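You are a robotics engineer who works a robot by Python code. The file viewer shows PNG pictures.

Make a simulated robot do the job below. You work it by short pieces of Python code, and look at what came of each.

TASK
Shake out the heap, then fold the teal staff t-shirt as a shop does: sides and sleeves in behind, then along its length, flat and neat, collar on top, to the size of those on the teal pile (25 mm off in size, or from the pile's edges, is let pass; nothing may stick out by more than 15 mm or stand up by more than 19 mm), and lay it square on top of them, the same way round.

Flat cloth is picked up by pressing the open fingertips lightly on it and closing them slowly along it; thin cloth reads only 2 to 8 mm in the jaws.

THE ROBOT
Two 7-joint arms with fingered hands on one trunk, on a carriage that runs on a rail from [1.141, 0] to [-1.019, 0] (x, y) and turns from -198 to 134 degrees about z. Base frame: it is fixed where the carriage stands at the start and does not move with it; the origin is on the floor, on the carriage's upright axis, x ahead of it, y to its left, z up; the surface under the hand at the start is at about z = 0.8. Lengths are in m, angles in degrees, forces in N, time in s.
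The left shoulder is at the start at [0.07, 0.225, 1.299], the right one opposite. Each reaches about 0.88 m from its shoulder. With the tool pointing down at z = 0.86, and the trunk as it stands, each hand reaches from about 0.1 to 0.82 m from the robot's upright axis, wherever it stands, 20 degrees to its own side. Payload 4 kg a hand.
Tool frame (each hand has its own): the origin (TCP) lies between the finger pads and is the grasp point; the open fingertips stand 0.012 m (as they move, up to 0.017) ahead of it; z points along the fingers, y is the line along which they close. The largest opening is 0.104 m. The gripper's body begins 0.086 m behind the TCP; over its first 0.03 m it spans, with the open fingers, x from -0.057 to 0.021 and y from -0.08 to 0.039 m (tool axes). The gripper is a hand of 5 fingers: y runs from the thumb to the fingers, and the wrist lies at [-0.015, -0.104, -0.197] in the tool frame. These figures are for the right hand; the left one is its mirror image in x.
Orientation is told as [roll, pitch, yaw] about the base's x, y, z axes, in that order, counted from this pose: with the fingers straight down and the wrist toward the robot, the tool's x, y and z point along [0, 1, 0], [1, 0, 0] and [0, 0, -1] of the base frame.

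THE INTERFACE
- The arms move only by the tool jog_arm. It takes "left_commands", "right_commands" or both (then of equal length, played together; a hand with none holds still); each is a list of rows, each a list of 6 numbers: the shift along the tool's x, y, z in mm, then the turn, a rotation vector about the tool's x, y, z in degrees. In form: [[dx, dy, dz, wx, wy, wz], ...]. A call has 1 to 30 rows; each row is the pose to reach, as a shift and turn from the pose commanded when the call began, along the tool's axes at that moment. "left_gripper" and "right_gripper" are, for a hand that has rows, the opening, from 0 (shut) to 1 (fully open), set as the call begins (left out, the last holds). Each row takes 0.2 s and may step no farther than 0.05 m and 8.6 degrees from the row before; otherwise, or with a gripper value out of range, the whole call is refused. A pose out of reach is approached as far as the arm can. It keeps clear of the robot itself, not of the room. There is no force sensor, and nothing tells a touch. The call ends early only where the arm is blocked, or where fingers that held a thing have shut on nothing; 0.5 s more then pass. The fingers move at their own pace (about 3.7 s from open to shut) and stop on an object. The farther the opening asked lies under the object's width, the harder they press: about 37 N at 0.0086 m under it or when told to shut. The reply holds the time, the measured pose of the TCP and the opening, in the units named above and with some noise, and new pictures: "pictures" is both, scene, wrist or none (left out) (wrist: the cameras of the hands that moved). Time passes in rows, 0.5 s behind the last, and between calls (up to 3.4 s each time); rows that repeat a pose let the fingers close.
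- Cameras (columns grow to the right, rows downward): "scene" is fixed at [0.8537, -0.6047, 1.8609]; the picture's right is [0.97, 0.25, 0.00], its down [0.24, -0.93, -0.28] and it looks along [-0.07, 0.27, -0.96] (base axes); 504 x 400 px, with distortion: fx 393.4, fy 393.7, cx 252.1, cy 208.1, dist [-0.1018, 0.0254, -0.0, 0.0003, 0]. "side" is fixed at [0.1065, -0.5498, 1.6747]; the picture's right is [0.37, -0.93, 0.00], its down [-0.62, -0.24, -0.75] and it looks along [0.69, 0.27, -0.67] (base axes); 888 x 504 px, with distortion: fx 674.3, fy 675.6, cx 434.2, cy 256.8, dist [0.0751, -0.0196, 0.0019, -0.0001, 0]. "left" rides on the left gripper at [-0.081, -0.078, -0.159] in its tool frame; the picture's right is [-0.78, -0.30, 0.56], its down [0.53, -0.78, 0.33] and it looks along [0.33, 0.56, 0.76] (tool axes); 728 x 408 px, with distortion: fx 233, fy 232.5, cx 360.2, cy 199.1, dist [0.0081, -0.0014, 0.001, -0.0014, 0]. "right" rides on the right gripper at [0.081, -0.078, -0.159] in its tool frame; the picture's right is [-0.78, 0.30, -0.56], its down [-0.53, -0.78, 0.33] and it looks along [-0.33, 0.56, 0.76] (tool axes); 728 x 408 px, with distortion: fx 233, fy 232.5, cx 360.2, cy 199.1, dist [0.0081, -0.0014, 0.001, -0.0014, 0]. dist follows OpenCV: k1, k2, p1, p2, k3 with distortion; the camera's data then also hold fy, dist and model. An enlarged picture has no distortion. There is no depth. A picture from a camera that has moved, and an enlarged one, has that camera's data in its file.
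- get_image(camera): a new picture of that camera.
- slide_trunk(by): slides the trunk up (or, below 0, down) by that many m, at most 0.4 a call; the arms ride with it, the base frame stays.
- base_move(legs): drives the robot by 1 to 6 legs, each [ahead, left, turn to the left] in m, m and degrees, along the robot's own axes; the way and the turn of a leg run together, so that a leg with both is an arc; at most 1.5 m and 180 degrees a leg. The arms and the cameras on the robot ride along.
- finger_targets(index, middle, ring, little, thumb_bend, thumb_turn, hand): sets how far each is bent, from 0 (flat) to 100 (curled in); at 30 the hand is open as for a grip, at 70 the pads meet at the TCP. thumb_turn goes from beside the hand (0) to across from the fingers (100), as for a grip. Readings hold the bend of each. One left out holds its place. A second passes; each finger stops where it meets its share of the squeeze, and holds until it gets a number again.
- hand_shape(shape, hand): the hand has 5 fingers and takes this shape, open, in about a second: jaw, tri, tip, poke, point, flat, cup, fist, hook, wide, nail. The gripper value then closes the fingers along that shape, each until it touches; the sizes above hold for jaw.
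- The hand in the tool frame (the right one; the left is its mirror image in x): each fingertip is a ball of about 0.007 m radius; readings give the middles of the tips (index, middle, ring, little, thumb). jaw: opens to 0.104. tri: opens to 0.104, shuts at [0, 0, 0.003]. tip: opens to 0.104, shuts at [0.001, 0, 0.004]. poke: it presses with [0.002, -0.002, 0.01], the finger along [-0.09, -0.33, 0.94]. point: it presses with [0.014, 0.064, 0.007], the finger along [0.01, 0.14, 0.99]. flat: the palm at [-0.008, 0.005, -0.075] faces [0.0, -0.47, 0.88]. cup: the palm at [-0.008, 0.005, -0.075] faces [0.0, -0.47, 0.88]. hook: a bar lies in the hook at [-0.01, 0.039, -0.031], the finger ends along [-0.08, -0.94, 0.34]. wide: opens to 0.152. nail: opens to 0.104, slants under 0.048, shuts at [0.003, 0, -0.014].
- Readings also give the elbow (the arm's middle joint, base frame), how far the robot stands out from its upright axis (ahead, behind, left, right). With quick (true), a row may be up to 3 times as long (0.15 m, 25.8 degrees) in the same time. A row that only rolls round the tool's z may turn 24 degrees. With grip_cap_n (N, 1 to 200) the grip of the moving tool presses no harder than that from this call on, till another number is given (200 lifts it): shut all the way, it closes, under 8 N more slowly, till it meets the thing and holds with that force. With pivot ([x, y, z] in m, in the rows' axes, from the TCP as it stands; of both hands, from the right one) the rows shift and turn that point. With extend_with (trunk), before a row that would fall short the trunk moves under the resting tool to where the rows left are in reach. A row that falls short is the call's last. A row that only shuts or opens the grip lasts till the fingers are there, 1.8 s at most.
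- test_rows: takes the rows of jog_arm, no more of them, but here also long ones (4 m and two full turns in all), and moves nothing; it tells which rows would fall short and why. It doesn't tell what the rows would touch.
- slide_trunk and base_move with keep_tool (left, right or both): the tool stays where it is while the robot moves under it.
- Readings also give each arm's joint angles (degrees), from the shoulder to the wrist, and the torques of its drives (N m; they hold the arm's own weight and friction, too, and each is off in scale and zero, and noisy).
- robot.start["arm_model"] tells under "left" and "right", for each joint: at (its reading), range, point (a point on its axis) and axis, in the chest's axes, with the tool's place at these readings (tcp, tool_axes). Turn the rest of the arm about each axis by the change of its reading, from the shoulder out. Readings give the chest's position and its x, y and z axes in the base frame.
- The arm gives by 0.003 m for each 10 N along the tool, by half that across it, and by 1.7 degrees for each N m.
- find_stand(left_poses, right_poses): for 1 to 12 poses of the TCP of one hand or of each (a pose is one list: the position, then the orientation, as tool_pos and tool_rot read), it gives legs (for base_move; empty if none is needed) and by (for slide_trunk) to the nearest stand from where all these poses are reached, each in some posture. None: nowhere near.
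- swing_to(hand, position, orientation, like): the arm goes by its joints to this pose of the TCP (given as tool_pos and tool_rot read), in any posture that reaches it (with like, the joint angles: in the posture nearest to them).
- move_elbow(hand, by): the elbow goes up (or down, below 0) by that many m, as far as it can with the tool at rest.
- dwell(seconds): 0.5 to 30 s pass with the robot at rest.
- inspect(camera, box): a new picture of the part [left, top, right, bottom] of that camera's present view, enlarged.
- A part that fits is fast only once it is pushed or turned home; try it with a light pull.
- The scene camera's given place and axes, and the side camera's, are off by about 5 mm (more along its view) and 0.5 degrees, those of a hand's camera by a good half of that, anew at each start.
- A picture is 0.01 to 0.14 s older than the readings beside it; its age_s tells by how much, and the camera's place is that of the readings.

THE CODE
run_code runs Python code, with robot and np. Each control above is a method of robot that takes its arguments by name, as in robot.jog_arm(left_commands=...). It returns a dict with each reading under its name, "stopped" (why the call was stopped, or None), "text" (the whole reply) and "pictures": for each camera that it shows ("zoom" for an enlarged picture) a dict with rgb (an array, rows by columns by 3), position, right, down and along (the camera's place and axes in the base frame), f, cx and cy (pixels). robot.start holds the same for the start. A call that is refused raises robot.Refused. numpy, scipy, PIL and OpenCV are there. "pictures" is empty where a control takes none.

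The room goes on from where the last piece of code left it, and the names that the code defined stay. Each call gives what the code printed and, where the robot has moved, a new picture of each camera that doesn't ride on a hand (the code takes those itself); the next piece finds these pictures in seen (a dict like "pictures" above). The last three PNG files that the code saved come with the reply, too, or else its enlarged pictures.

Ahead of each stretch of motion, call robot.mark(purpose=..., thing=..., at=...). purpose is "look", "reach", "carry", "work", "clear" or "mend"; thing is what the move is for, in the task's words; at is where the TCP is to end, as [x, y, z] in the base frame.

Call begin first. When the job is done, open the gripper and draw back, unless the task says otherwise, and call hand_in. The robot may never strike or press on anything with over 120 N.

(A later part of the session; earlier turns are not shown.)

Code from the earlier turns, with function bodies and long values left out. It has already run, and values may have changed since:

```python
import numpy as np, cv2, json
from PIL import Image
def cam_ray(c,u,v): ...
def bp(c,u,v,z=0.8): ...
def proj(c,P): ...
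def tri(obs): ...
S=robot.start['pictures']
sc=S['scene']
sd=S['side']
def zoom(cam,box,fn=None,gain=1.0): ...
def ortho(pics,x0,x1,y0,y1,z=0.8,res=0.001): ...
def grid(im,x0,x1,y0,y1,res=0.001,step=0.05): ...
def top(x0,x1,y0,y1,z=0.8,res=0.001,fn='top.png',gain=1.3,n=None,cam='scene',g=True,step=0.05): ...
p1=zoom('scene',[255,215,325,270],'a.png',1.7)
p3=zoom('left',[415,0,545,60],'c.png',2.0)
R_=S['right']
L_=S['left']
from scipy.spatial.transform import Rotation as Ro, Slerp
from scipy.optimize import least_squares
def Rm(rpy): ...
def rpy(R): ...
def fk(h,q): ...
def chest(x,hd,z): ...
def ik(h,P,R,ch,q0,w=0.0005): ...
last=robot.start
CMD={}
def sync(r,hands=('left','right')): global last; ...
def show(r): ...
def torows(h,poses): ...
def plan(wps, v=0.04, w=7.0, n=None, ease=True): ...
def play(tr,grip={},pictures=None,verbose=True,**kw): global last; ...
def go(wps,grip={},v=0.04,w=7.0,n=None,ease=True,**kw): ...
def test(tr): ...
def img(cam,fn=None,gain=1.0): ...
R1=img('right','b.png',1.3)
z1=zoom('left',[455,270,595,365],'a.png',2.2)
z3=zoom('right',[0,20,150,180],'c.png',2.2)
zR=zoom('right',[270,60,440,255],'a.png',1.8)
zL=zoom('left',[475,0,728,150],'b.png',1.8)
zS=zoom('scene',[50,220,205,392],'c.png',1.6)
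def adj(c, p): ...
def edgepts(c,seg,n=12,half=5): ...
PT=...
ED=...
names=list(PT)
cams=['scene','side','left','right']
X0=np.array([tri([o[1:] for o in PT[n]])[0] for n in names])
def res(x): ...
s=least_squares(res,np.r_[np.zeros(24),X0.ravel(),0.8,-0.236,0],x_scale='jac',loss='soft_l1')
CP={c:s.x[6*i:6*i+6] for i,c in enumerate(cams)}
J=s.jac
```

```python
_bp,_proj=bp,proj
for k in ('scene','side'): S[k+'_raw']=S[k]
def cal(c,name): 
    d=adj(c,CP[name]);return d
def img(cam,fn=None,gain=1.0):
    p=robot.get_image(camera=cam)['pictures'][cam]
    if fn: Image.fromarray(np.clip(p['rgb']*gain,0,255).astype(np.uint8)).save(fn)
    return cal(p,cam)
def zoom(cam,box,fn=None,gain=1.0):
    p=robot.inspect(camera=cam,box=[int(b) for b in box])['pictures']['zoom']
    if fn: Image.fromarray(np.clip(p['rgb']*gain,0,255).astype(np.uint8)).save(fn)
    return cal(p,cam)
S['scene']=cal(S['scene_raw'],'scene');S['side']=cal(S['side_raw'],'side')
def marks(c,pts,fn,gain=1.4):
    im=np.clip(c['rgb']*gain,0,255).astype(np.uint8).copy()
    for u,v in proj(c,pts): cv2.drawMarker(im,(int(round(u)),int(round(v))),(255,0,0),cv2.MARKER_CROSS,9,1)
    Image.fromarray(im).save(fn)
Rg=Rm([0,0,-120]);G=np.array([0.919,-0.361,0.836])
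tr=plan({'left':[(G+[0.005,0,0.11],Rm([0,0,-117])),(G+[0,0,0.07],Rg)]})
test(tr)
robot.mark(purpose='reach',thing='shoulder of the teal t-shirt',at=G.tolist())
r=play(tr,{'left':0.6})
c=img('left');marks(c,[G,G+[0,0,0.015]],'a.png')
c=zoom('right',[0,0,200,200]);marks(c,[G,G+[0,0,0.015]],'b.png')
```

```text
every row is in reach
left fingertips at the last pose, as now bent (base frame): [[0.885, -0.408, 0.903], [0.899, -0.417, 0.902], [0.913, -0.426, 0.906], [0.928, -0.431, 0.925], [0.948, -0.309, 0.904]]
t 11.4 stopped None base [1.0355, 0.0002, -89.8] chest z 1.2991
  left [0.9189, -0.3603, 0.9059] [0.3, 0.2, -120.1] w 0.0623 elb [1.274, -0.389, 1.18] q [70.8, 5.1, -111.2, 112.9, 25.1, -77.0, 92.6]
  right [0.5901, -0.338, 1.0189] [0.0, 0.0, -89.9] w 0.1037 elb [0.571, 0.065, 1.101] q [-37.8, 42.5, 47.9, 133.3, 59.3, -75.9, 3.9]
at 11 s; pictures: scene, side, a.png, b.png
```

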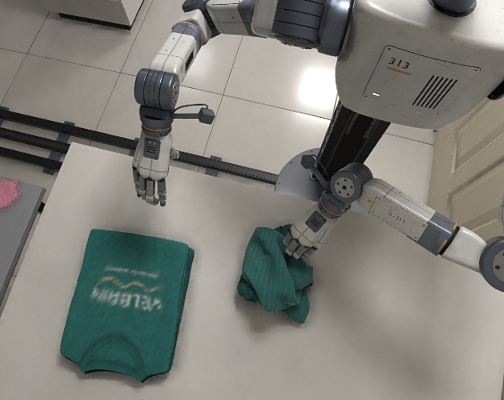

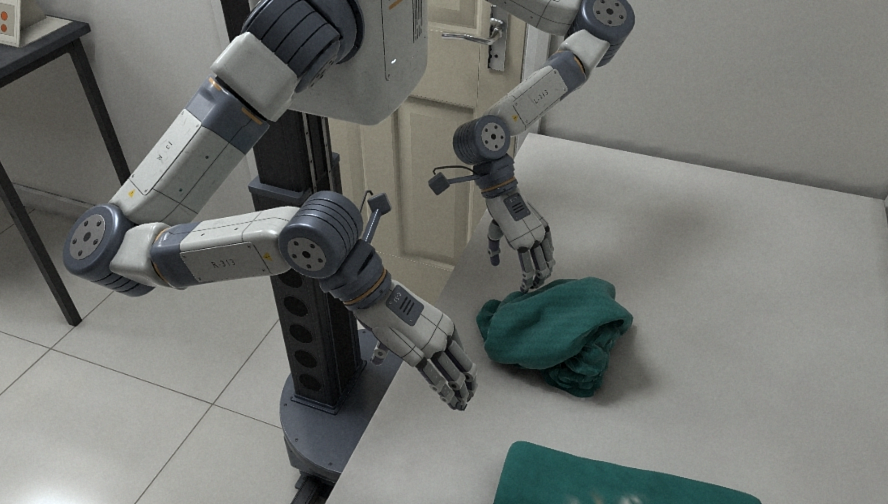

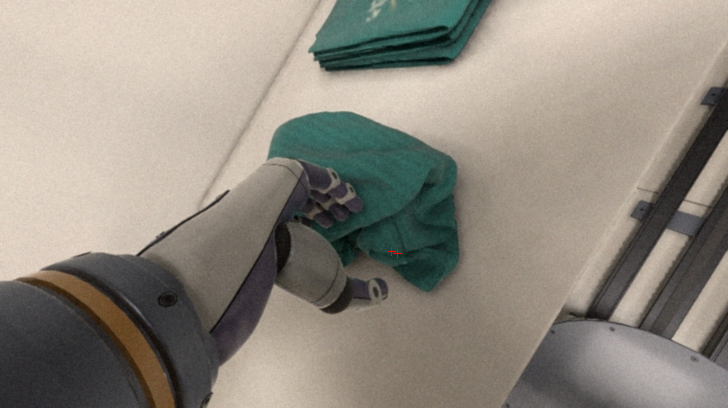

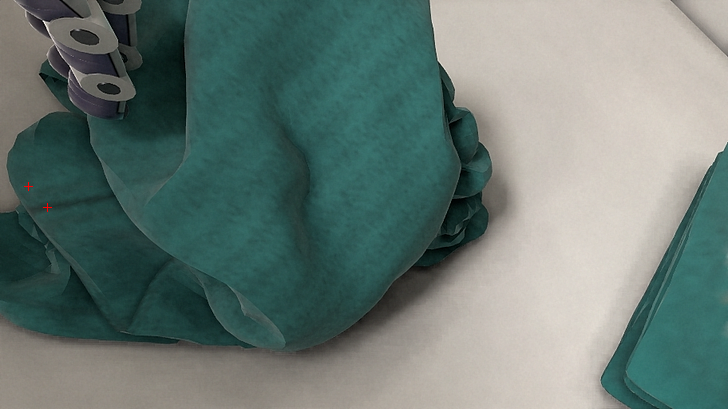

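```python
G=np.array([0.921,-0.360,0.834])
r=go({'left':[(G+[0.004,0.007,0.035],Rg),(G,Rg)]},{'left':0.45},v=0.02,verbose=False)
def hold(hs,n,grip={},**kw): return play({h:[CMD[h]]*n for h in hs},grip,**kw)
r=hold(['left'],2,{'left':0.0})
print(r['left_bend'],r['left_fingertips'])
c=zoom('left',[300,140,480,300],'a.png',1.6)
c=zoom('right',[0,0,200,200],'b.png',1.6)
```

```text
t 16.0 stopped None base [1.0355, 0.0002, -89.8] chest z 1.3
  left [0.9208, -0.3596, 0.834] [0.2, 0.1, -120.0] w 0.0 elb [1.27, -0.372, 1.143] q [64.0, 4.4, -116.8, 104.2, 17.0, -70.7, 94.6]
  right [0.5901, -0.3379, 1.0188] [0.0, 0.0, -89.9] w 0.1037 elb [0.571, 0.066, 1.101] q [-37.9, 42.4, 47.7, 133.3, 59.2, -75.8, 3.8]
[70.0, 72.0, 72.0, 72.0, 70.0, 100.0] [[-0.0073, 0.0033, 0.0042], [0.0111, -0.0004, 0.0043], [0.0273, -0.0001, 0.0009], [0.043, 0.0015, -0.0117], [0.0009, 0.0034, 0.0006]]
at 16 s; pictures: scene, side, a.png, b.png
```

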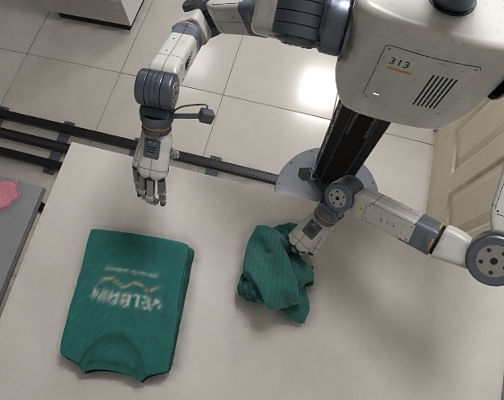

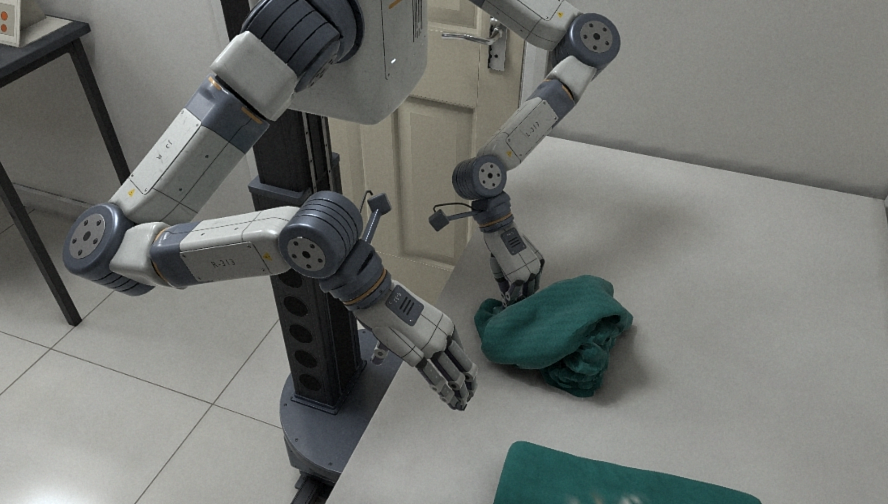

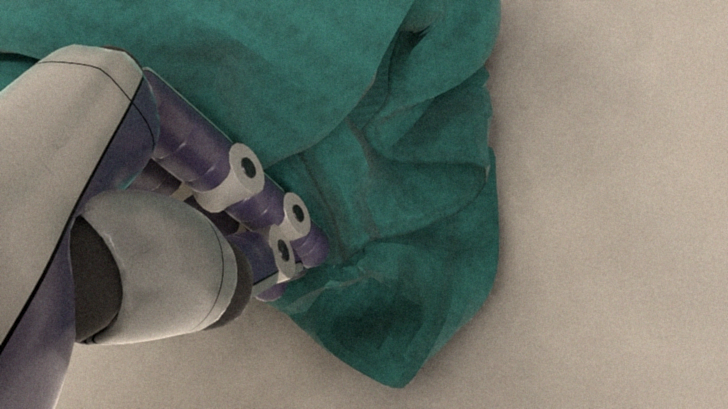

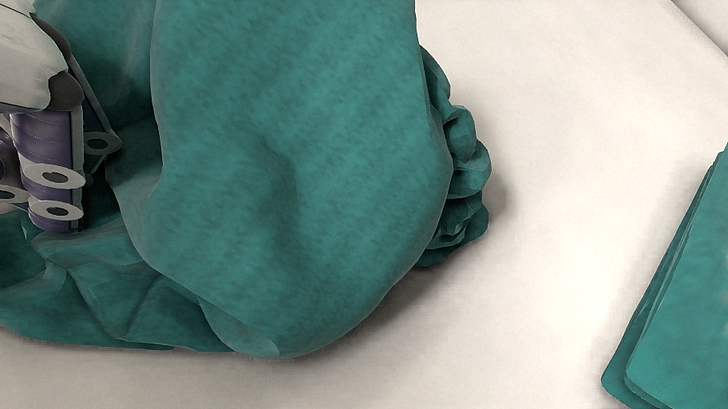

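```python
c=zoom('left',[335,215,425,275],'a.png',2.0)
c=zoom('right',[0,50,90,150],'b.png',2.0)
c=zoom('side',[470,255,570,335],'c.png',2.0)
print(last['text'])
```

```text
t: 16.0
left_tool_pos: [0.9208, -0.3596, 0.834]
left_tool_rot: [0.2, 0.1, -120.0]
left_grip_width: 0.0
left_shape: jaw
left_bend: [70.0, 72.0, 72.0, 72.0, 70.0, 100.0]
left_fingertips: [[-0.0073, 0.0033, 0.0042], [0.0111, -0.0004, 0.0043], [0.0273, -0.0001, 0.0009], [0.043, 0.0015, -0.0117], [0.0009, 0.0034, 0.0006]]
left_joint angles: [64.0, 4.4, -116.8, 104.2, 17.0, -70.7, 94.6]
left_joint torques: [13.31, -3.31, 4.83, -0.24, -0.73, 0.07, -0.32]
left_elbow: [1.27, -0.372, 1.143]
right_tool_pos: [0.5901, -0.3379, 1.0188]
right_tool_rot: [0.0, 0.0, -89.9]
right_grip_width: 0.1037
right_shape: jaw
right_bend: [30.0, 30.0, 30.0, 30.0, 30.0, 97.0]
right_fingertips: [[0.0057, 0.0576, 0.0035], [-0.011, 0.0594, 0.0047], [-0.0287, 0.0582, -0.0007], [-0.043, 0.0573, -0.0192], [0.0002, -0.0591, 0.0016]]
right_joint angles: [-37.9, 42.4, 47.7, 133.3, 59.2, -75.8, 3.8]
right_joint torques: [0.03, 6.6, 3.62, 3.37, -0.15, 0.81, -0.03]
right_elbow: [0.571, 0.066, 1.101]
left joints allow a turn about the tool's z of: [140.0, -90.0]
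trunk travel left (down, up): [-0.794, 0.146]
robot x, y, heading: [1.0355, 0.0002, -89.8]
stands out: [0.45, 0.23, 0.32, 2.28]
chest position: [1.0363, -0.0006, 1.3]
chest axes: [[0.0022, -1.0, 0.0], [1.0, 0.0022, 0.0], [0.0, 0.0, 1.0]]
at 16 s; pictures: a.png, b.png, c.png
```

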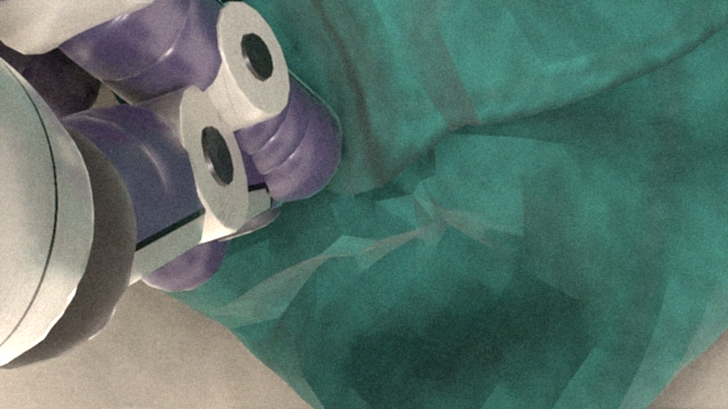

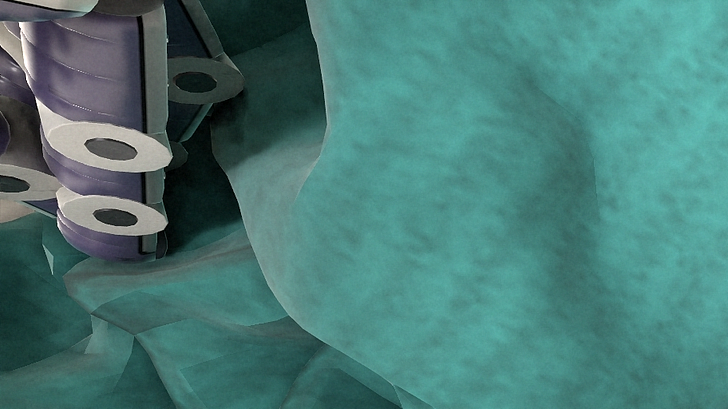

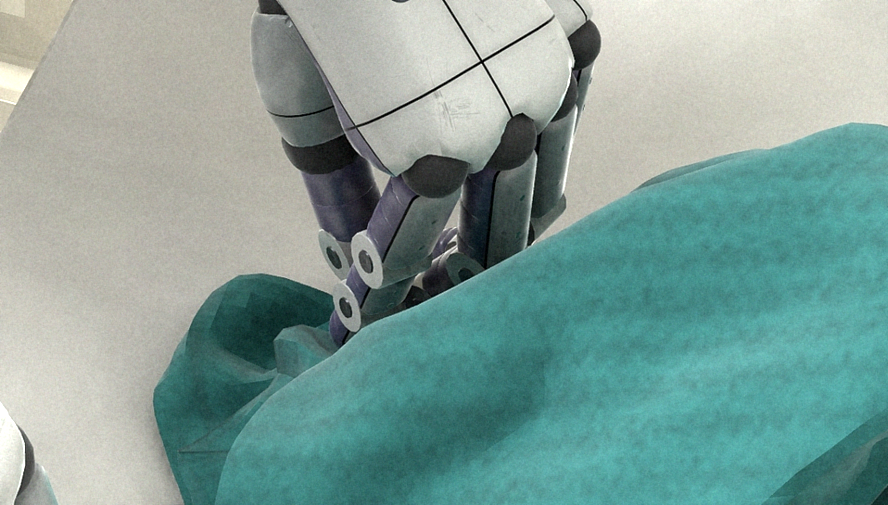

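```python
robot.mark(purpose='mend',thing='grip on the shoulder of the teal t-shirt',at=[0.917,-0.364,0.815])
r=hold(['left'],1,{'left':0.55},verbose=False);print(r['left_grip_width'],r['left_fingertips'],r['left_joint torques'])
G=np.array([0.917,-0.364,0.819])
r=go({'left':[(G,Rg)]},v=0.008,verbose=False);print(r['left_tool_pos'],r['left_tool_rot'],r['left_grip_width'],r['left_fingertips'],r['left_joint torques'])
c=zoom('left',[300,160,480,320],'a.png',1.7)
```

```text
0.0556 [[-0.0064, 0.0347, 0.0043], [0.011, 0.0363, 0.0035], [0.0271, 0.0355, -0.0005], [0.0416, 0.038, -0.0117], [0.0, -0.0372, 0.0029]] [13.43, -3.18, 5.07, -0.46, -0.84, 0.03, -0.31]
[0.9172, -0.3638, 0.8201] [0.2, -0.1, -120.0] 0.0556 [[-0.0064, 0.0347, 0.0043], [0.011, 0.0363, 0.0035], [0.0271, 0.0355, -0.0005], [0.0416, 0.038, -0.0117], [0.0, -0.0372, 0.0029]] [12.2, -3.41, 4.24, -0.93, -0.67, 0.1, -0.32]
at 18 s; pictures: scene, side, a.png
```

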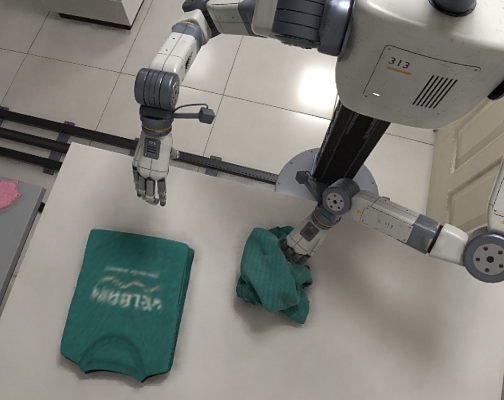

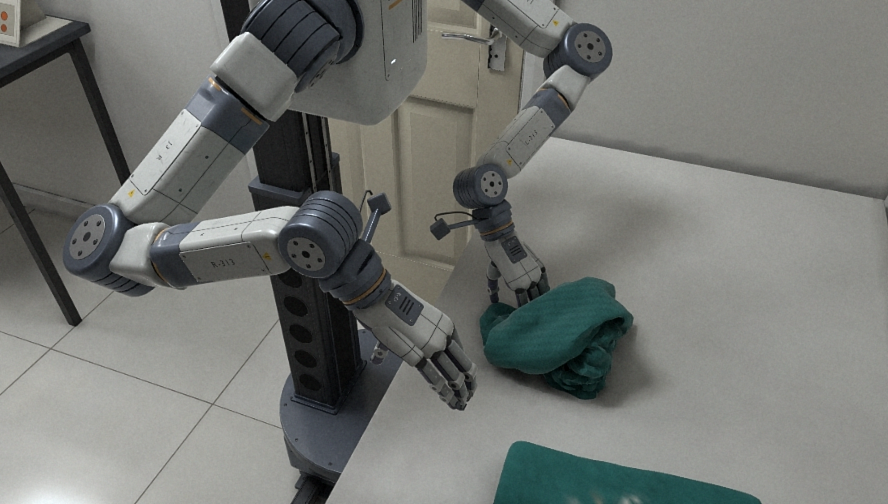

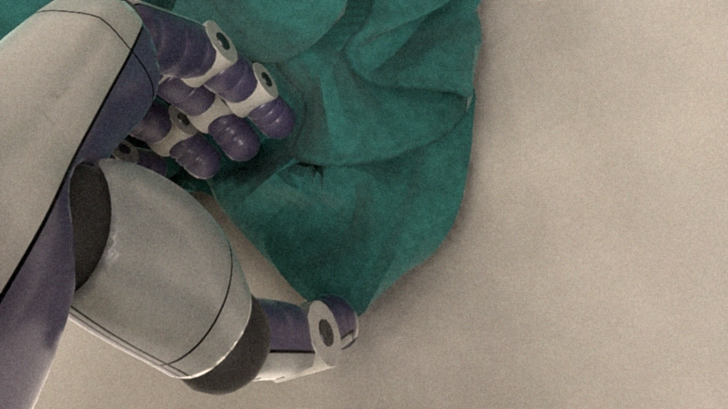

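```python
G=np.array([0.916,-0.366,0.8135]);Rg=Rm([0,-4,-120])
r=go({'left':[(G,Rg)]},n=1,verbose=False);print(r['left_tool_pos'],r['left_tool_rot'],r['left_grip_width'],r['left_fingertips'],r['left_joint torques'])
r=hold(['left'],2,{'left':0.0},verbose=False);print(r['left_tool_pos'],r['left_tool_rot'],r['left_grip_width'],r['left_bend'],r['left_fingertips'],r['left_joint torques'])
c=zoom('left',[320,180,460,290],'a.png',1.8)
```

```text
[0.9155, -0.3654, 0.8161] [-0.1, -4.3, -120.0] 0.0568 [[-0.0069, 0.0365, 0.0039], [0.011, 0.0363, 0.0035], [0.0271, 0.0355, -0.0005], [0.0416, 0.038, -0.0117], [0.0, -0.0372, 0.0029]] [11.46, -2.62, 3.45, -1.25, -0.44, 0.08, -0.31]
[0.9154, -0.3671, 0.817] [-0.1, -4.3, -119.9] 0.0 [67.0, 71.0, 72.0, 72.0, 73.0, 100.0] [[-0.006, 0.0107, 0.0036], [0.012, 0.0021, 0.0048], [0.0271, -0.0001, 0.0004], [0.0429, 0.0007, -0.012], [-0.0024, -0.0043, 0.0028]] [10.37, -2.68, 2.31, -0.12, 0.2, 0.29, -0.38]
at 24 s; pictures: scene, side, a.png
```

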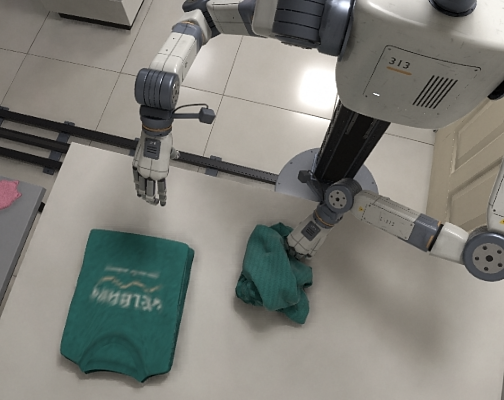

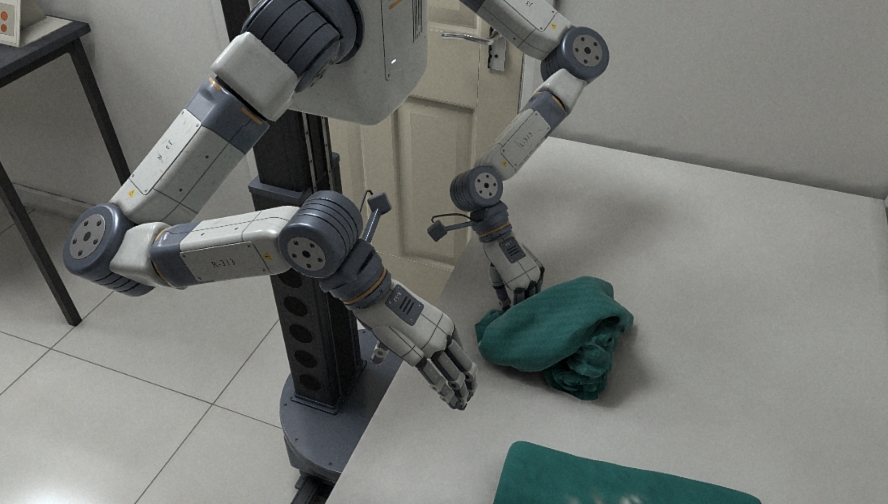

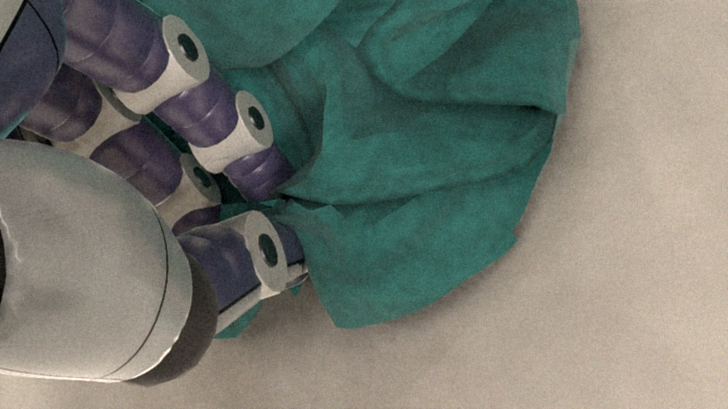

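```python
robot.mark(purpose='work',thing='shake out the teal t-shirt',at=[1.0,-0.46,1.15])
tr=plan({'left':[(G+[0,0,0.05],Rg),([0.95,-0.41,1.0],Rm([0,-10,-118])),([1.0,-0.46,1.15],Rm([0,-25,-115]))]},v=[0.02,0.035,0.035])
test(tr)
r=play(tr);print(r['left_fingertips'])
c=img('left','a.png',1.4)
```

```text
every row is in reach
left fingertips at the last pose, as now bent (base frame): [[0.988, -0.467, 1.151], [1.009, -0.468, 1.146], [1.024, -0.471, 1.15], [1.04, -0.474, 1.161], [0.999, -0.455, 1.146]]
t 26.8 stopped None base [1.0355, 0.0002, -89.8] chest z 1.2996
  left [1.0004, -0.4594, 1.1509] [0.3, -24.8, -115.2] w 0.0 elb [1.4, -0.381, 1.289] q [88.2, 27.3, -91.4, 134.7, 25.6, -83.1, 86.5]
  right [0.5901, -0.3379, 1.0188] [0.0, 0.0, -89.9] w 0.1037 elb [0.571, 0.066, 1.101] q [-37.9, 42.4, 47.8, 133.3, 59.3, -75.8, 3.8]
[[-0.0058, 0.0126, 0.0044], [0.0125, 0.0006, 0.0051], [0.0271, -0.0001, 0.0004], [0.0429, 0.0007, -0.012], [-0.0033, -0.002, 0.0021]]
at 27 s; pictures: scene, side, a.png
```

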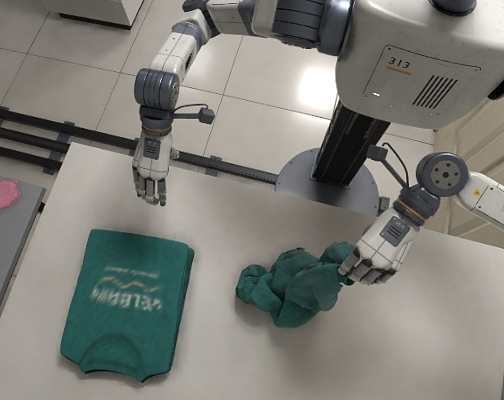

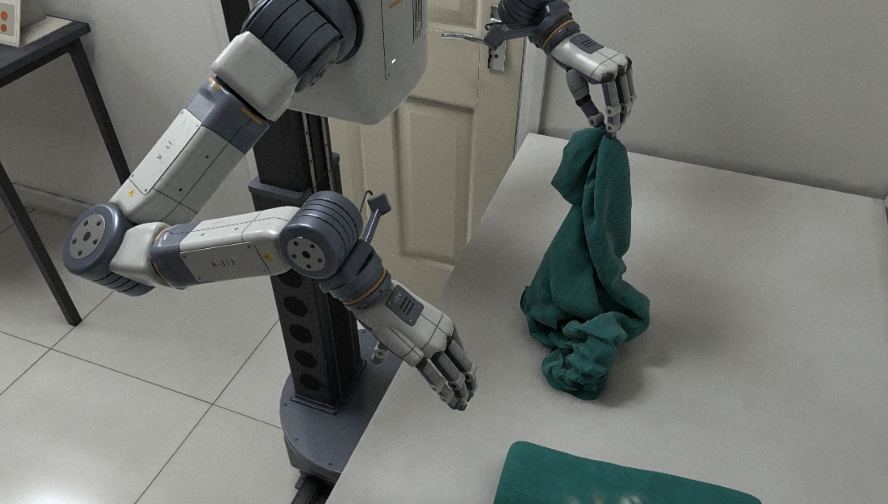

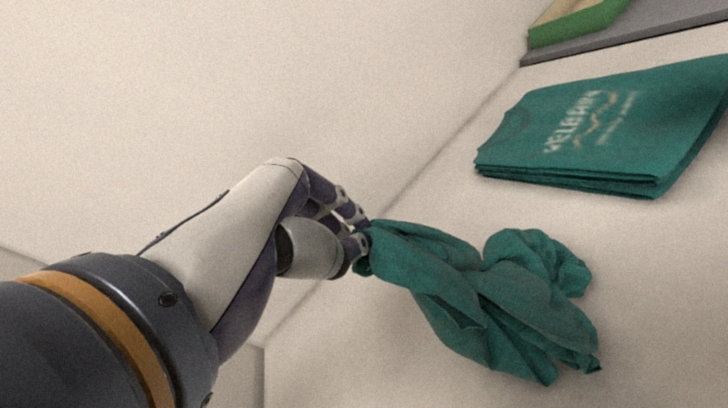

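```python
def curch(): 
    return np.array(last['chest position']),np.array(last['chest axes']).T
def sim(tr,ch=None,every=2):
    for h in tr:
        q=np.array(last[h+'_joint angles']);N=len(tr[h])
        for i,(p,R) in enumerate(tr[h]):
            if i%every and i!=N-1: continue
            q,e,a,pts=ik(h,p,R,ch or curch(),q)
            print(h,i,p.round(2),'err %.3f %.1f'%(e,a),'elb',pts[3].round(2),'q',q.round(0))
tr=plan({'left':[([1.02,-0.56,1.35],Rm([0,-45,-112])),([1.02,-0.60,1.53],Rm([0,-60,-110]))]},v=0.04)
sim(tr);test(tr)
robot.mark(purpose='work',thing='shake out the teal t-shirt',at=[1.02,-0.60,1.67])
r=play(tr)
r=robot.slide_trunk(by=0.14);sync(r);show(r);print(r['left_fingertips'])
c=img('left','a.png',1.4);c=img('right','b.png',1.4)
```

```text
left 0 [ 1.   -0.47  1.16] err 0.000 0.0 elb [ 1.41 -0.38  1.3 ] q [ 89.  28. -90. 134.  26. -82.  86.]
left 2 [ 1.01 -0.51  1.23] err 0.000 0.0 elb [ 1.42 -0.37  1.32] q [ 94.  31. -86. 131.  27. -78.  83.]
left 4 [ 1.02 -0.54  1.3 ] err 0.000 0.0 elb [ 1.43 -0.36  1.34] q [ 98.  33. -82. 127.  28. -74.  80.]
left 6 [ 1.02 -0.57  1.37] err 0.000 0.0 elb [ 1.43 -0.36  1.37] q [103.  33. -79. 121.  29. -71.  77.]
left 8 [ 1.02 -0.59  1.44] err 0.000 0.0 elb [ 1.42 -0.36  1.39] q [107.  31. -76. 114.  30. -68.  75.]
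left 10 [ 1.02 -0.6   1.51] err 0.000 0.0 elb [ 1.41 -0.35  1.42] q [111.  29. -74. 107.  30. -65.  72.]
left 11 [ 1.02 -0.6   1.53] err 0.000 0.0 elb [ 1.41 -0.35  1.42] q [112.  28. -73. 106.  29. -64.  72.]
every row is in reach
left fingertips at the last pose, as now bent (base frame): [[1.01, -0.608, 1.539], [1.029, -0.608, 1.528], [1.045, -0.609, 1.53], [1.063, -0.605, 1.537], [1.016, -0.599, 1.527]]
t 31.0 stopped None base [1.0355, 0.0002, -89.8] chest z 1.2998
  left [1.0191, -0.5995, 1.5299] [-0.2, -59.9, -109.9] w 0.0 elb [1.406, -0.353, 1.423] q [112.4, 28.2, -73.1, 105.8, 29.6, -64.4, 71.8]
  right [0.59, -0.3382, 1.0186] [0.0, 0.0, -89.9] w 0.1037 elb [0.571, 0.066, 1.101] q [-37.9, 42.4, 47.8, 133.3, 59.2, -75.8, 3.8]
t 33.3 stopped None base [1.0355, 0.0002, -89.8] chest z 1.4401
  left [1.0195, -0.6002, 1.6687] [-0.3, -60.0, -109.8] w 0.0 elb [1.407, -0.353, 1.563] q [112.4, 28.3, -73.3, 105.9, 29.4, -64.3, 72.1]
  right [0.5897, -0.3384, 1.1578] [0.0, 0.1, -89.9] w 0.1037 elb [0.571, 0.066, 1.241] q [-37.8, 42.3, 47.6, 133.1, 59.1, -75.8, 3.7]
[[-0.0061, 0.0136, 0.0061], [0.012, 0.0001, 0.0045], [0.0271, -0.0001, 0.0004], [0.0429, 0.0007, -0.012], [-0.0029, -0.0014, 0.0008]]
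at 34 s; pictures: scene, side, a.png, b.png
```

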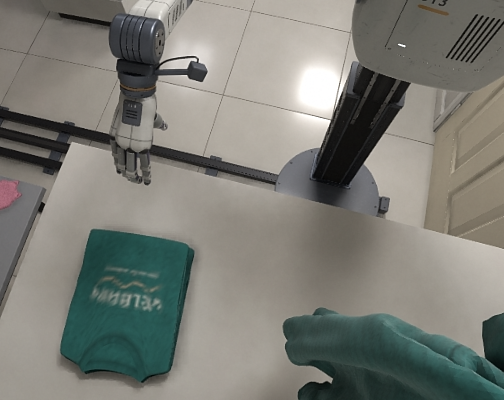

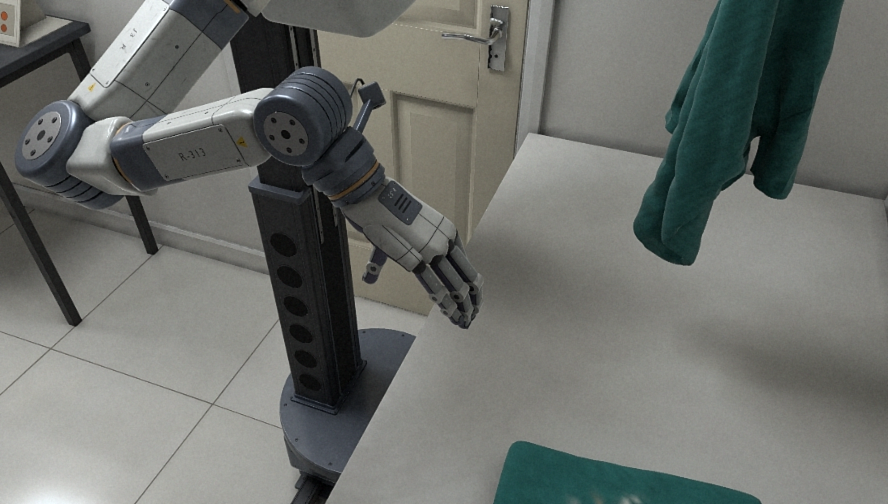

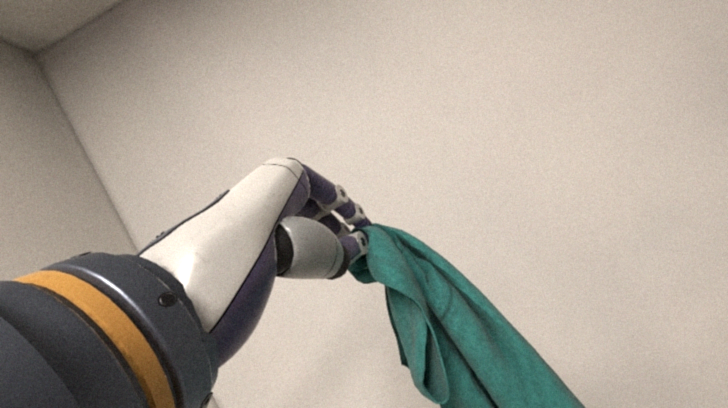

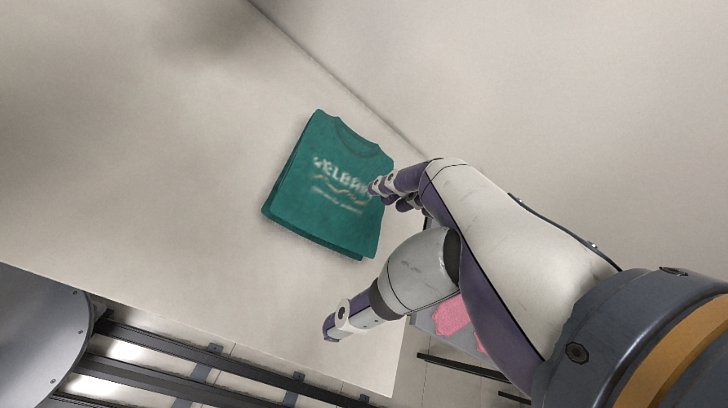

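```python
za=zoom('side',[600,0,888,280],'a.png',2.0)
zb=zoom('scene',[270,280,504,400],'b.png',2.0)
zc=zoom('left',[330,200,600,408],'c.png',1.6)
def bpx(c,u,v,x):
    r=cam_ray(c,u,v);o=np.array(c['position']);return o+r*(x-o[0])/r[0]
for uv in [(685,264),(775,198),(635,235),(668,128),(842,0),(722,0)]: print(uv,bpx(S['side'],*uv,1.02).round(3))
```

```text
(685, 264) [ 1.02  -0.621  0.926]
(775, 198) [ 1.02  -0.707  1.082]
(635, 235) [ 1.02  -0.535  0.961]
(668, 128) [ 1.02  -0.542  1.162]
(842, 0) [ 1.02  -0.689  1.361]
(722, 0) [ 1.02  -0.563  1.346]
at 35 s; pictures: a.png, b.png, c.png
```

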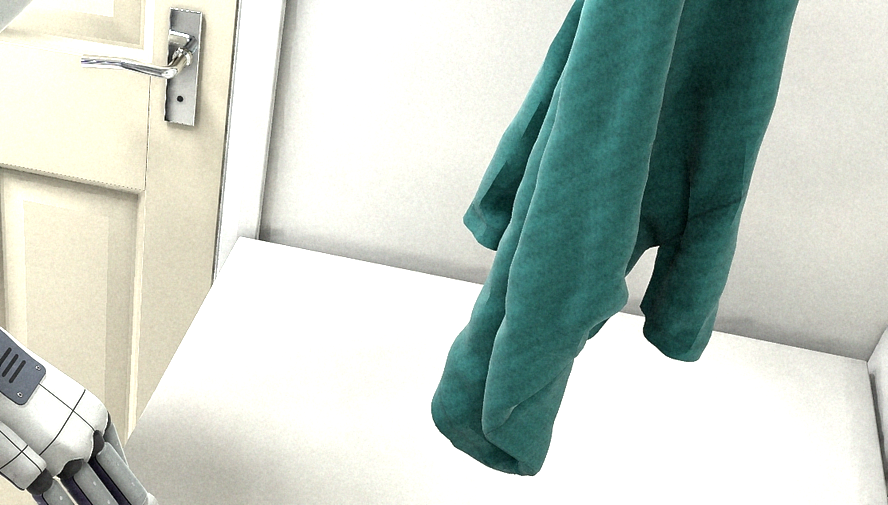

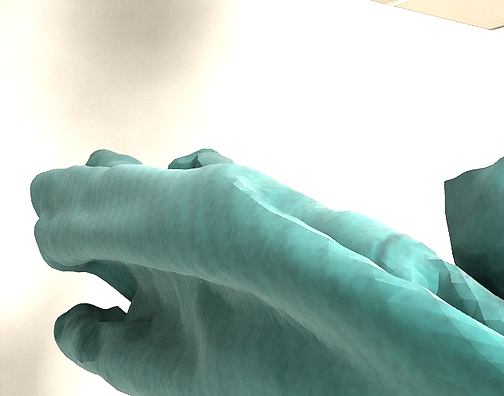

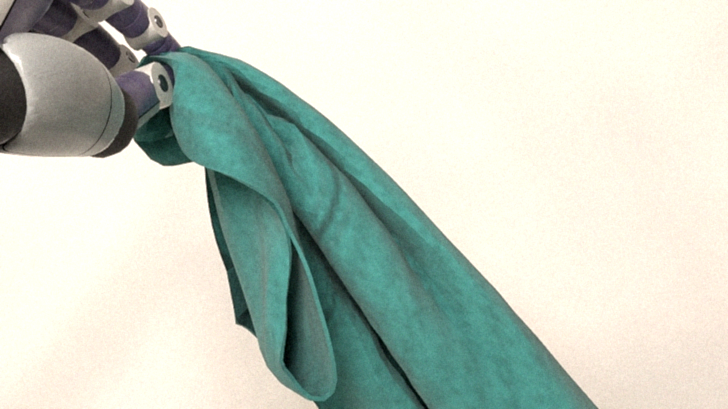

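```python
def Rzy(z,y):
    z=np.array(z,float);z/=np.linalg.norm(z);y=np.array(y,float);y-=z*(y@z);y/=np.linalg.norm(y);return np.stack([np.cross(y,z),y,z],1)
print('handle',bpx(S['side'],445,36,1.49),bpx(S['side'],498,38,1.54))
Rside=Rzy([1,0,0],[0,-1,0])
tr=plan({'left':[([1.08,-0.50,1.67],Rm([0,-60,-175]))],'right':[([0.80,-0.54,1.26],Rside)]},w=6)
sim(tr,every=4);r=test(tr)
```

```text
handle [ 1.49       -0.02043321  1.02389111] [ 1.54       -0.13062463  1.01611093]
left 0 [ 1.02 -0.6   1.67] err 0.000 0.0 elb [ 1.41 -0.35  1.56] q [112.  30. -73. 107.  30. -62.  71.]
left 4 [ 1.04 -0.57  1.67] err 0.000 0.0 elb [ 1.46 -0.33  1.54] q [110.  40. -71. 109.  44. -41.  62.]
left 8 [ 1.05 -0.55  1.67] err 0.000 0.0 elb [ 1.49 -0.31  1.51] q [105.  45. -65. 106.  80. -26.  27.]
left 12 [ 1.07 -0.52  1.67] err 0.000 0.0 elb [ 1.47 -0.34  1.44] q [ 88.  39. -42.  99. 112. -40. -11.]
left 16 [ 1.08 -0.5   1.67] err 0.000 0.0 elb [ 1.44 -0.36  1.42] q [ 83.  34. -33.  92. 126. -54. -25.]
right 0 [ 0.6  -0.34  1.16] err 0.000 0.0 elb [0.57 0.06 1.24] q [-36.  43.  47. 132.  61. -76.   5.]
right 4 [ 0.65 -0.39  1.19] err 0.000 0.0 elb [0.55 0.   1.23] q [-24.  47.  39. 123.  78. -76.  13.]
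right 8 [ 0.7  -0.45  1.21] err 0.000 0.0 elb [ 0.57 -0.05  1.2 ] q [ -9.  44.  28. 114.  89. -74.  19.]
right 12 [ 0.76 -0.5   1.24] err 0.000 0.0 elb [ 0.62 -0.1   1.16] q [  3.  34.  20. 105.  96. -71.  23.]
right 16 [ 0.8  -0.54  1.26] err 0.000 0.0 elb [ 0.67 -0.14  1.14] q [  9.  24.  15.  98. 101. -67.  25.]
every row is in reach
left fingertips at the last pose, as now bent (base frame): [[1.067, -0.494, 1.681], [1.077, -0.512, 1.669], [1.082, -0.526, 1.671], [1.094, -0.541, 1.678], [1.079, -0.496, 1.67]]
right fingertips at the last pose, as now bent (base frame): [[0.803, -0.597, 1.267], [0.804, -0.598, 1.25], [0.8, -0.598, 1.233], [0.781, -0.596, 1.218], [0.802, -0.48, 1.261]]
at 35 s; pictures: scene, side
```

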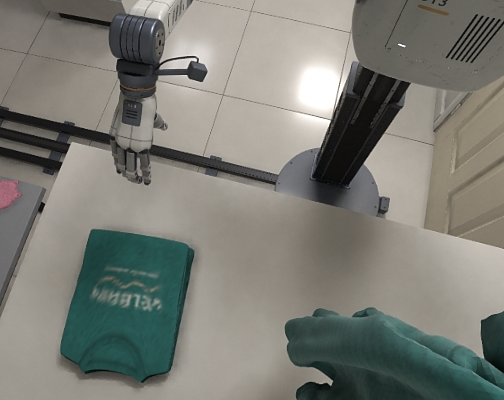

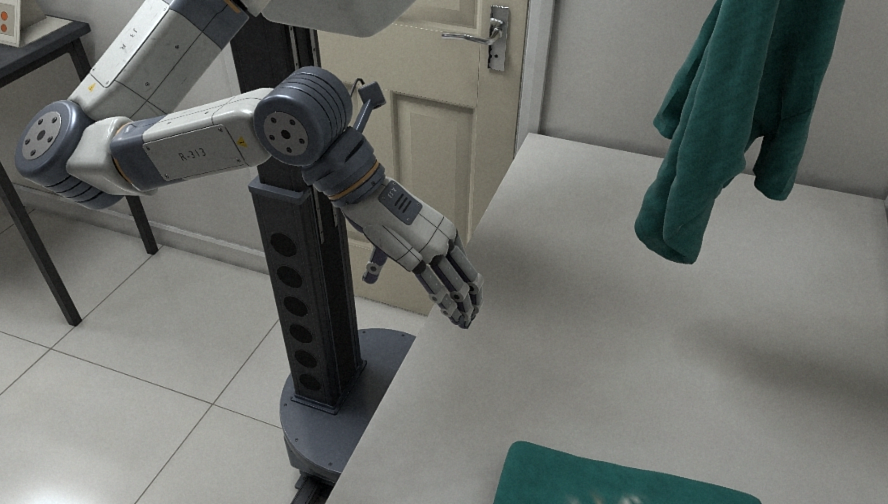

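```python
tr=plan({'left':[([1.0,-0.54,1.67],Rm([0,-60,-172]))],'right':[([0.74,-0.56,1.27],Rside)]},w=6)
sim({'left':tr['left']},every=3);r=test(tr)
robot.mark(purpose='reach',thing='other shoulder of the teal t-shirt',at=[0.92,-0.56,1.26])
r=play(tr)
c=img('right','a.png',1.4);za=zoom('side',[520,0,888,300],'b.png',2.0)
```

```text
left 0 [ 1.02 -0.6   1.67] err 0.000 0.0 elb [ 1.41 -0.35  1.56] q [112.  29. -73. 106.  30. -62.  71.]
left 3 [ 1.02 -0.59  1.67] err 0.000 0.0 elb [ 1.44 -0.34  1.55] q [110.  34. -71. 106.  37. -48.  66.]
left 6 [ 1.01 -0.58  1.67] err 0.000 0.0 elb [ 1.45 -0.33  1.54] q [110.  38. -73. 104.  51. -32.  56.]
left 9 [ 1.01 -0.56  1.67] err 0.000 0.0 elb [ 1.46 -0.33  1.53] q [107.  39. -70. 100.  80. -22.  27.]
left 12 [ 1.   -0.55  1.67] err 0.000 0.0 elb [ 1.43 -0.36  1.47] q [ 94.  32. -52.  93. 106. -33.  -7.]
left 15 [ 1.   -0.54  1.67] err 0.000 0.0 elb [ 1.4  -0.38  1.45] q [ 89.  26. -43.  86. 119. -44. -23.]
left 16 [ 1.   -0.54  1.67] err 0.000 0.0 elb [ 1.39 -0.38  1.45] q [ 88.  25. -42.  85. 120. -46. -25.]
every row is in reach
left fingertips at the last pose, as now bent (base frame): [[0.987, -0.535, 1.68], [0.997, -0.552, 1.669], [1.004, -0.566, 1.671], [1.016, -0.581, 1.678], [0.999, -0.536, 1.67]]
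right fingertips at the last pose, as now bent (base frame): [[0.743, -0.617, 1.277], [0.744, -0.618, 1.26], [0.74, -0.618, 1.243], [0.721, -0.616, 1.228], [0.742, -0.5, 1.271]]
t 38.4 stopped None base [1.0355, 0.0002, -89.8] chest z 1.4393
  left [0.9998, -0.5398, 1.6716] [0.1, -59.7, -171.9] w 0.0 elb [1.414, -0.373, 1.472] q [93.9, 29.2, -51.4, 84.8, 130.4, -40.7, -29.7]
  right [0.7409, -0.5598, 1.272] [89.9, -0.1, -89.8] w 0.1037 elb [0.624, -0.158, 1.169] q [13.9, 32.8, 13.7, 87.9, 110.6, -67.9, 20.5]
at 39 s; pictures: scene, side, a.png, b.png
```

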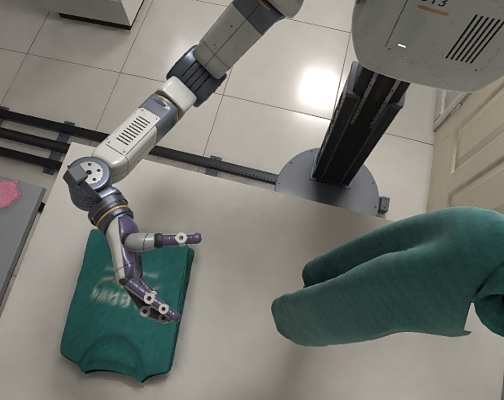

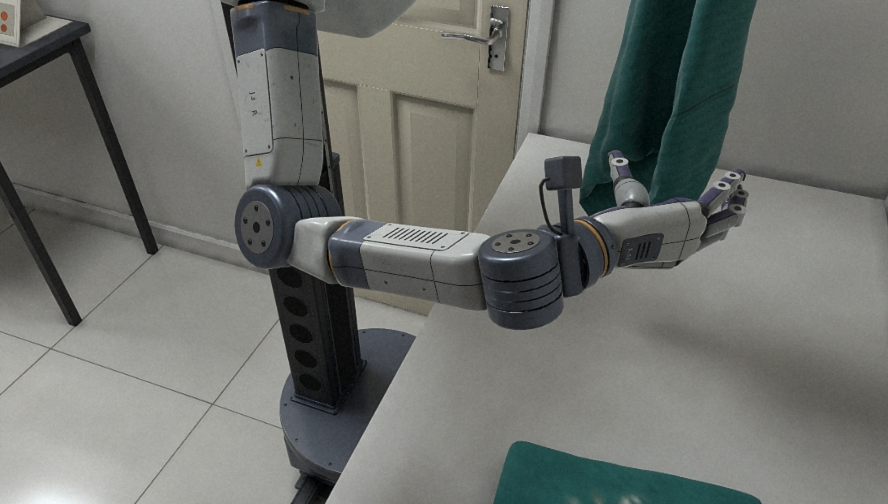

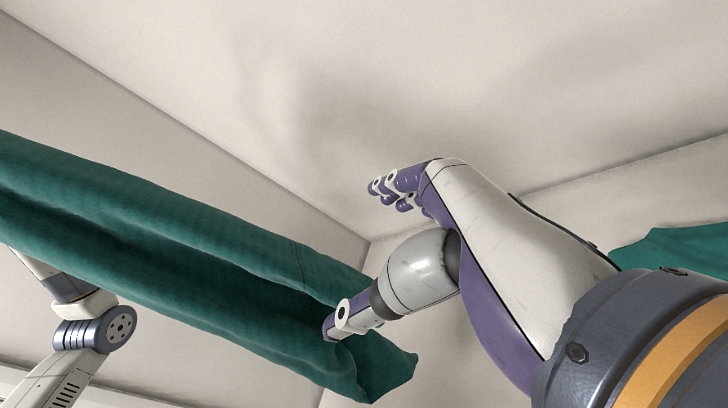

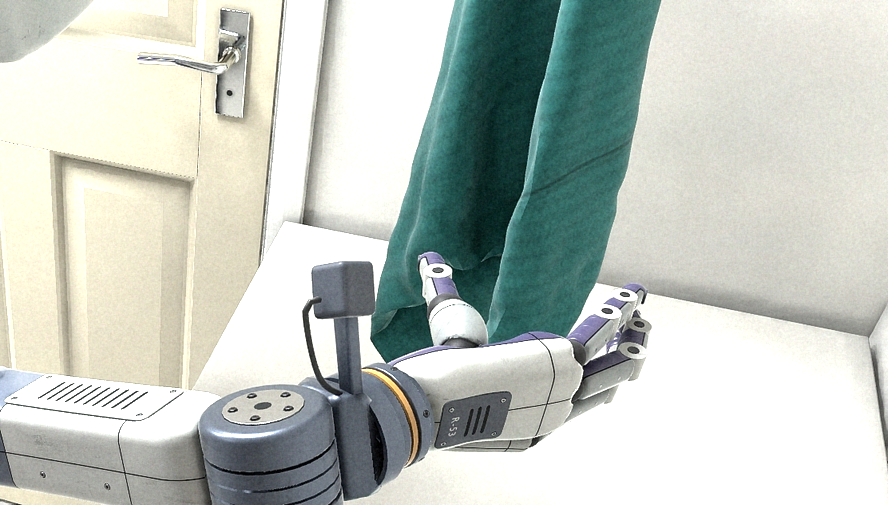

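```python
za=zoom('side',[640,0,790,180],'a.png',2.0)
zb=zoom('scene',[262,200,504,370],'b.png',2.0)
zc=zoom('right',[150,170,430,408],'c.png',2.0)
```

```text
at 42 s; pictures: a.png, b.png, c.png
```

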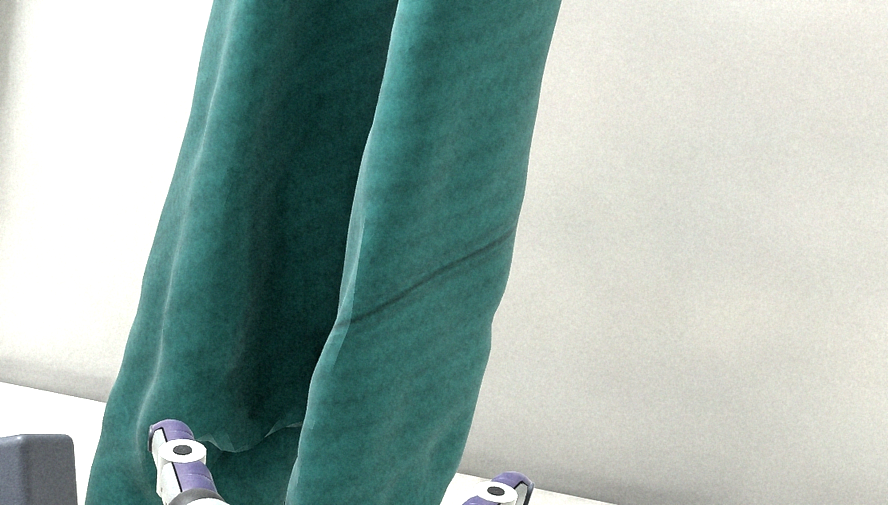

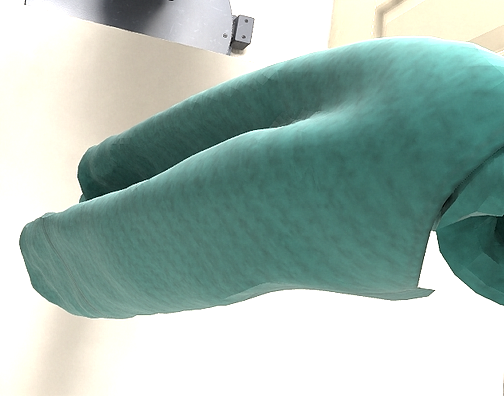

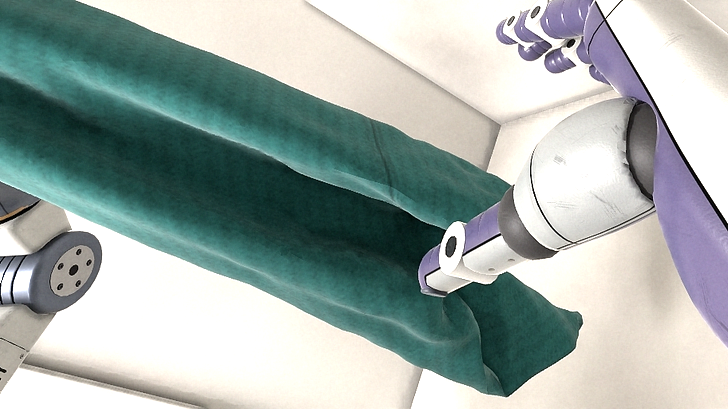

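```python
Pa,e=tri([(za,335,328),(zc,392,197)]);print(Pa,e)
Pb,e=tri([(za,514,238),(zc,372,120)]);print(Pb,e)
def raypts(c,u,v,xs): return np.array([bpx(c,u,v,x) for x in xs])
xs=np.arange(0.88,1.03,0.02)
A=raypts(za,335,328,xs);B=raypts(za,514,238,xs);print(A.round(3));print(B.round(3))
marks(zb,np.r_[A,B],'a.png',1.8);marks(zc,np.r_[A,B],'b.png',1.8)
print(proj(zb,B).round(0),proj(zc,B).round(0))
c=img('left','c.png',1.5)
```

```text
[ 0.90475025 -0.54718277  1.24139783] [np.float64(0.000868541649365475), np.float64(0.0008685416493655899)]
[ 0.95244993 -0.60985083  1.27349604] [np.float64(0.0006540863666659392), np.float64(0.000654086366666124)]
[[ 0.88  -0.547  1.256]
 [ 0.9   -0.547  1.245]
 [ 0.92  -0.547  1.234]
 [ 0.94  -0.547  1.223]
 [ 0.96  -0.547  1.212]
 [ 0.98  -0.547  1.201]
 [ 1.    -0.547  1.191]
 [ 1.02  -0.547  1.18 ]]
[[ 0.88  -0.604  1.308]
 [ 0.9   -0.606  1.299]
 [ 0.92  -0.607  1.289]
 [ 0.94  -0.608  1.28 ]
 [ 0.96  -0.61   1.27 ]
 [ 0.98  -0.611  1.261]
 [ 1.    -0.613  1.252]
 [ 1.02  -0.614  1.242]]
[[ 15. 282.]
 [ 42. 291.]
 [ 68. 301.]
 [ 93. 310.]
 [118. 318.]
 [142. 327.]
 [166. 335.]
 [188. 343.]] [[361.  86.]
 [364.  97.]
 [367. 107.]
 [369. 115.]
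 [371. 123.]
 [373. 130.]
 [375. 136.]
 [377. 142.]]
at 42 s; pictures: a.png, b.png, c.png
```

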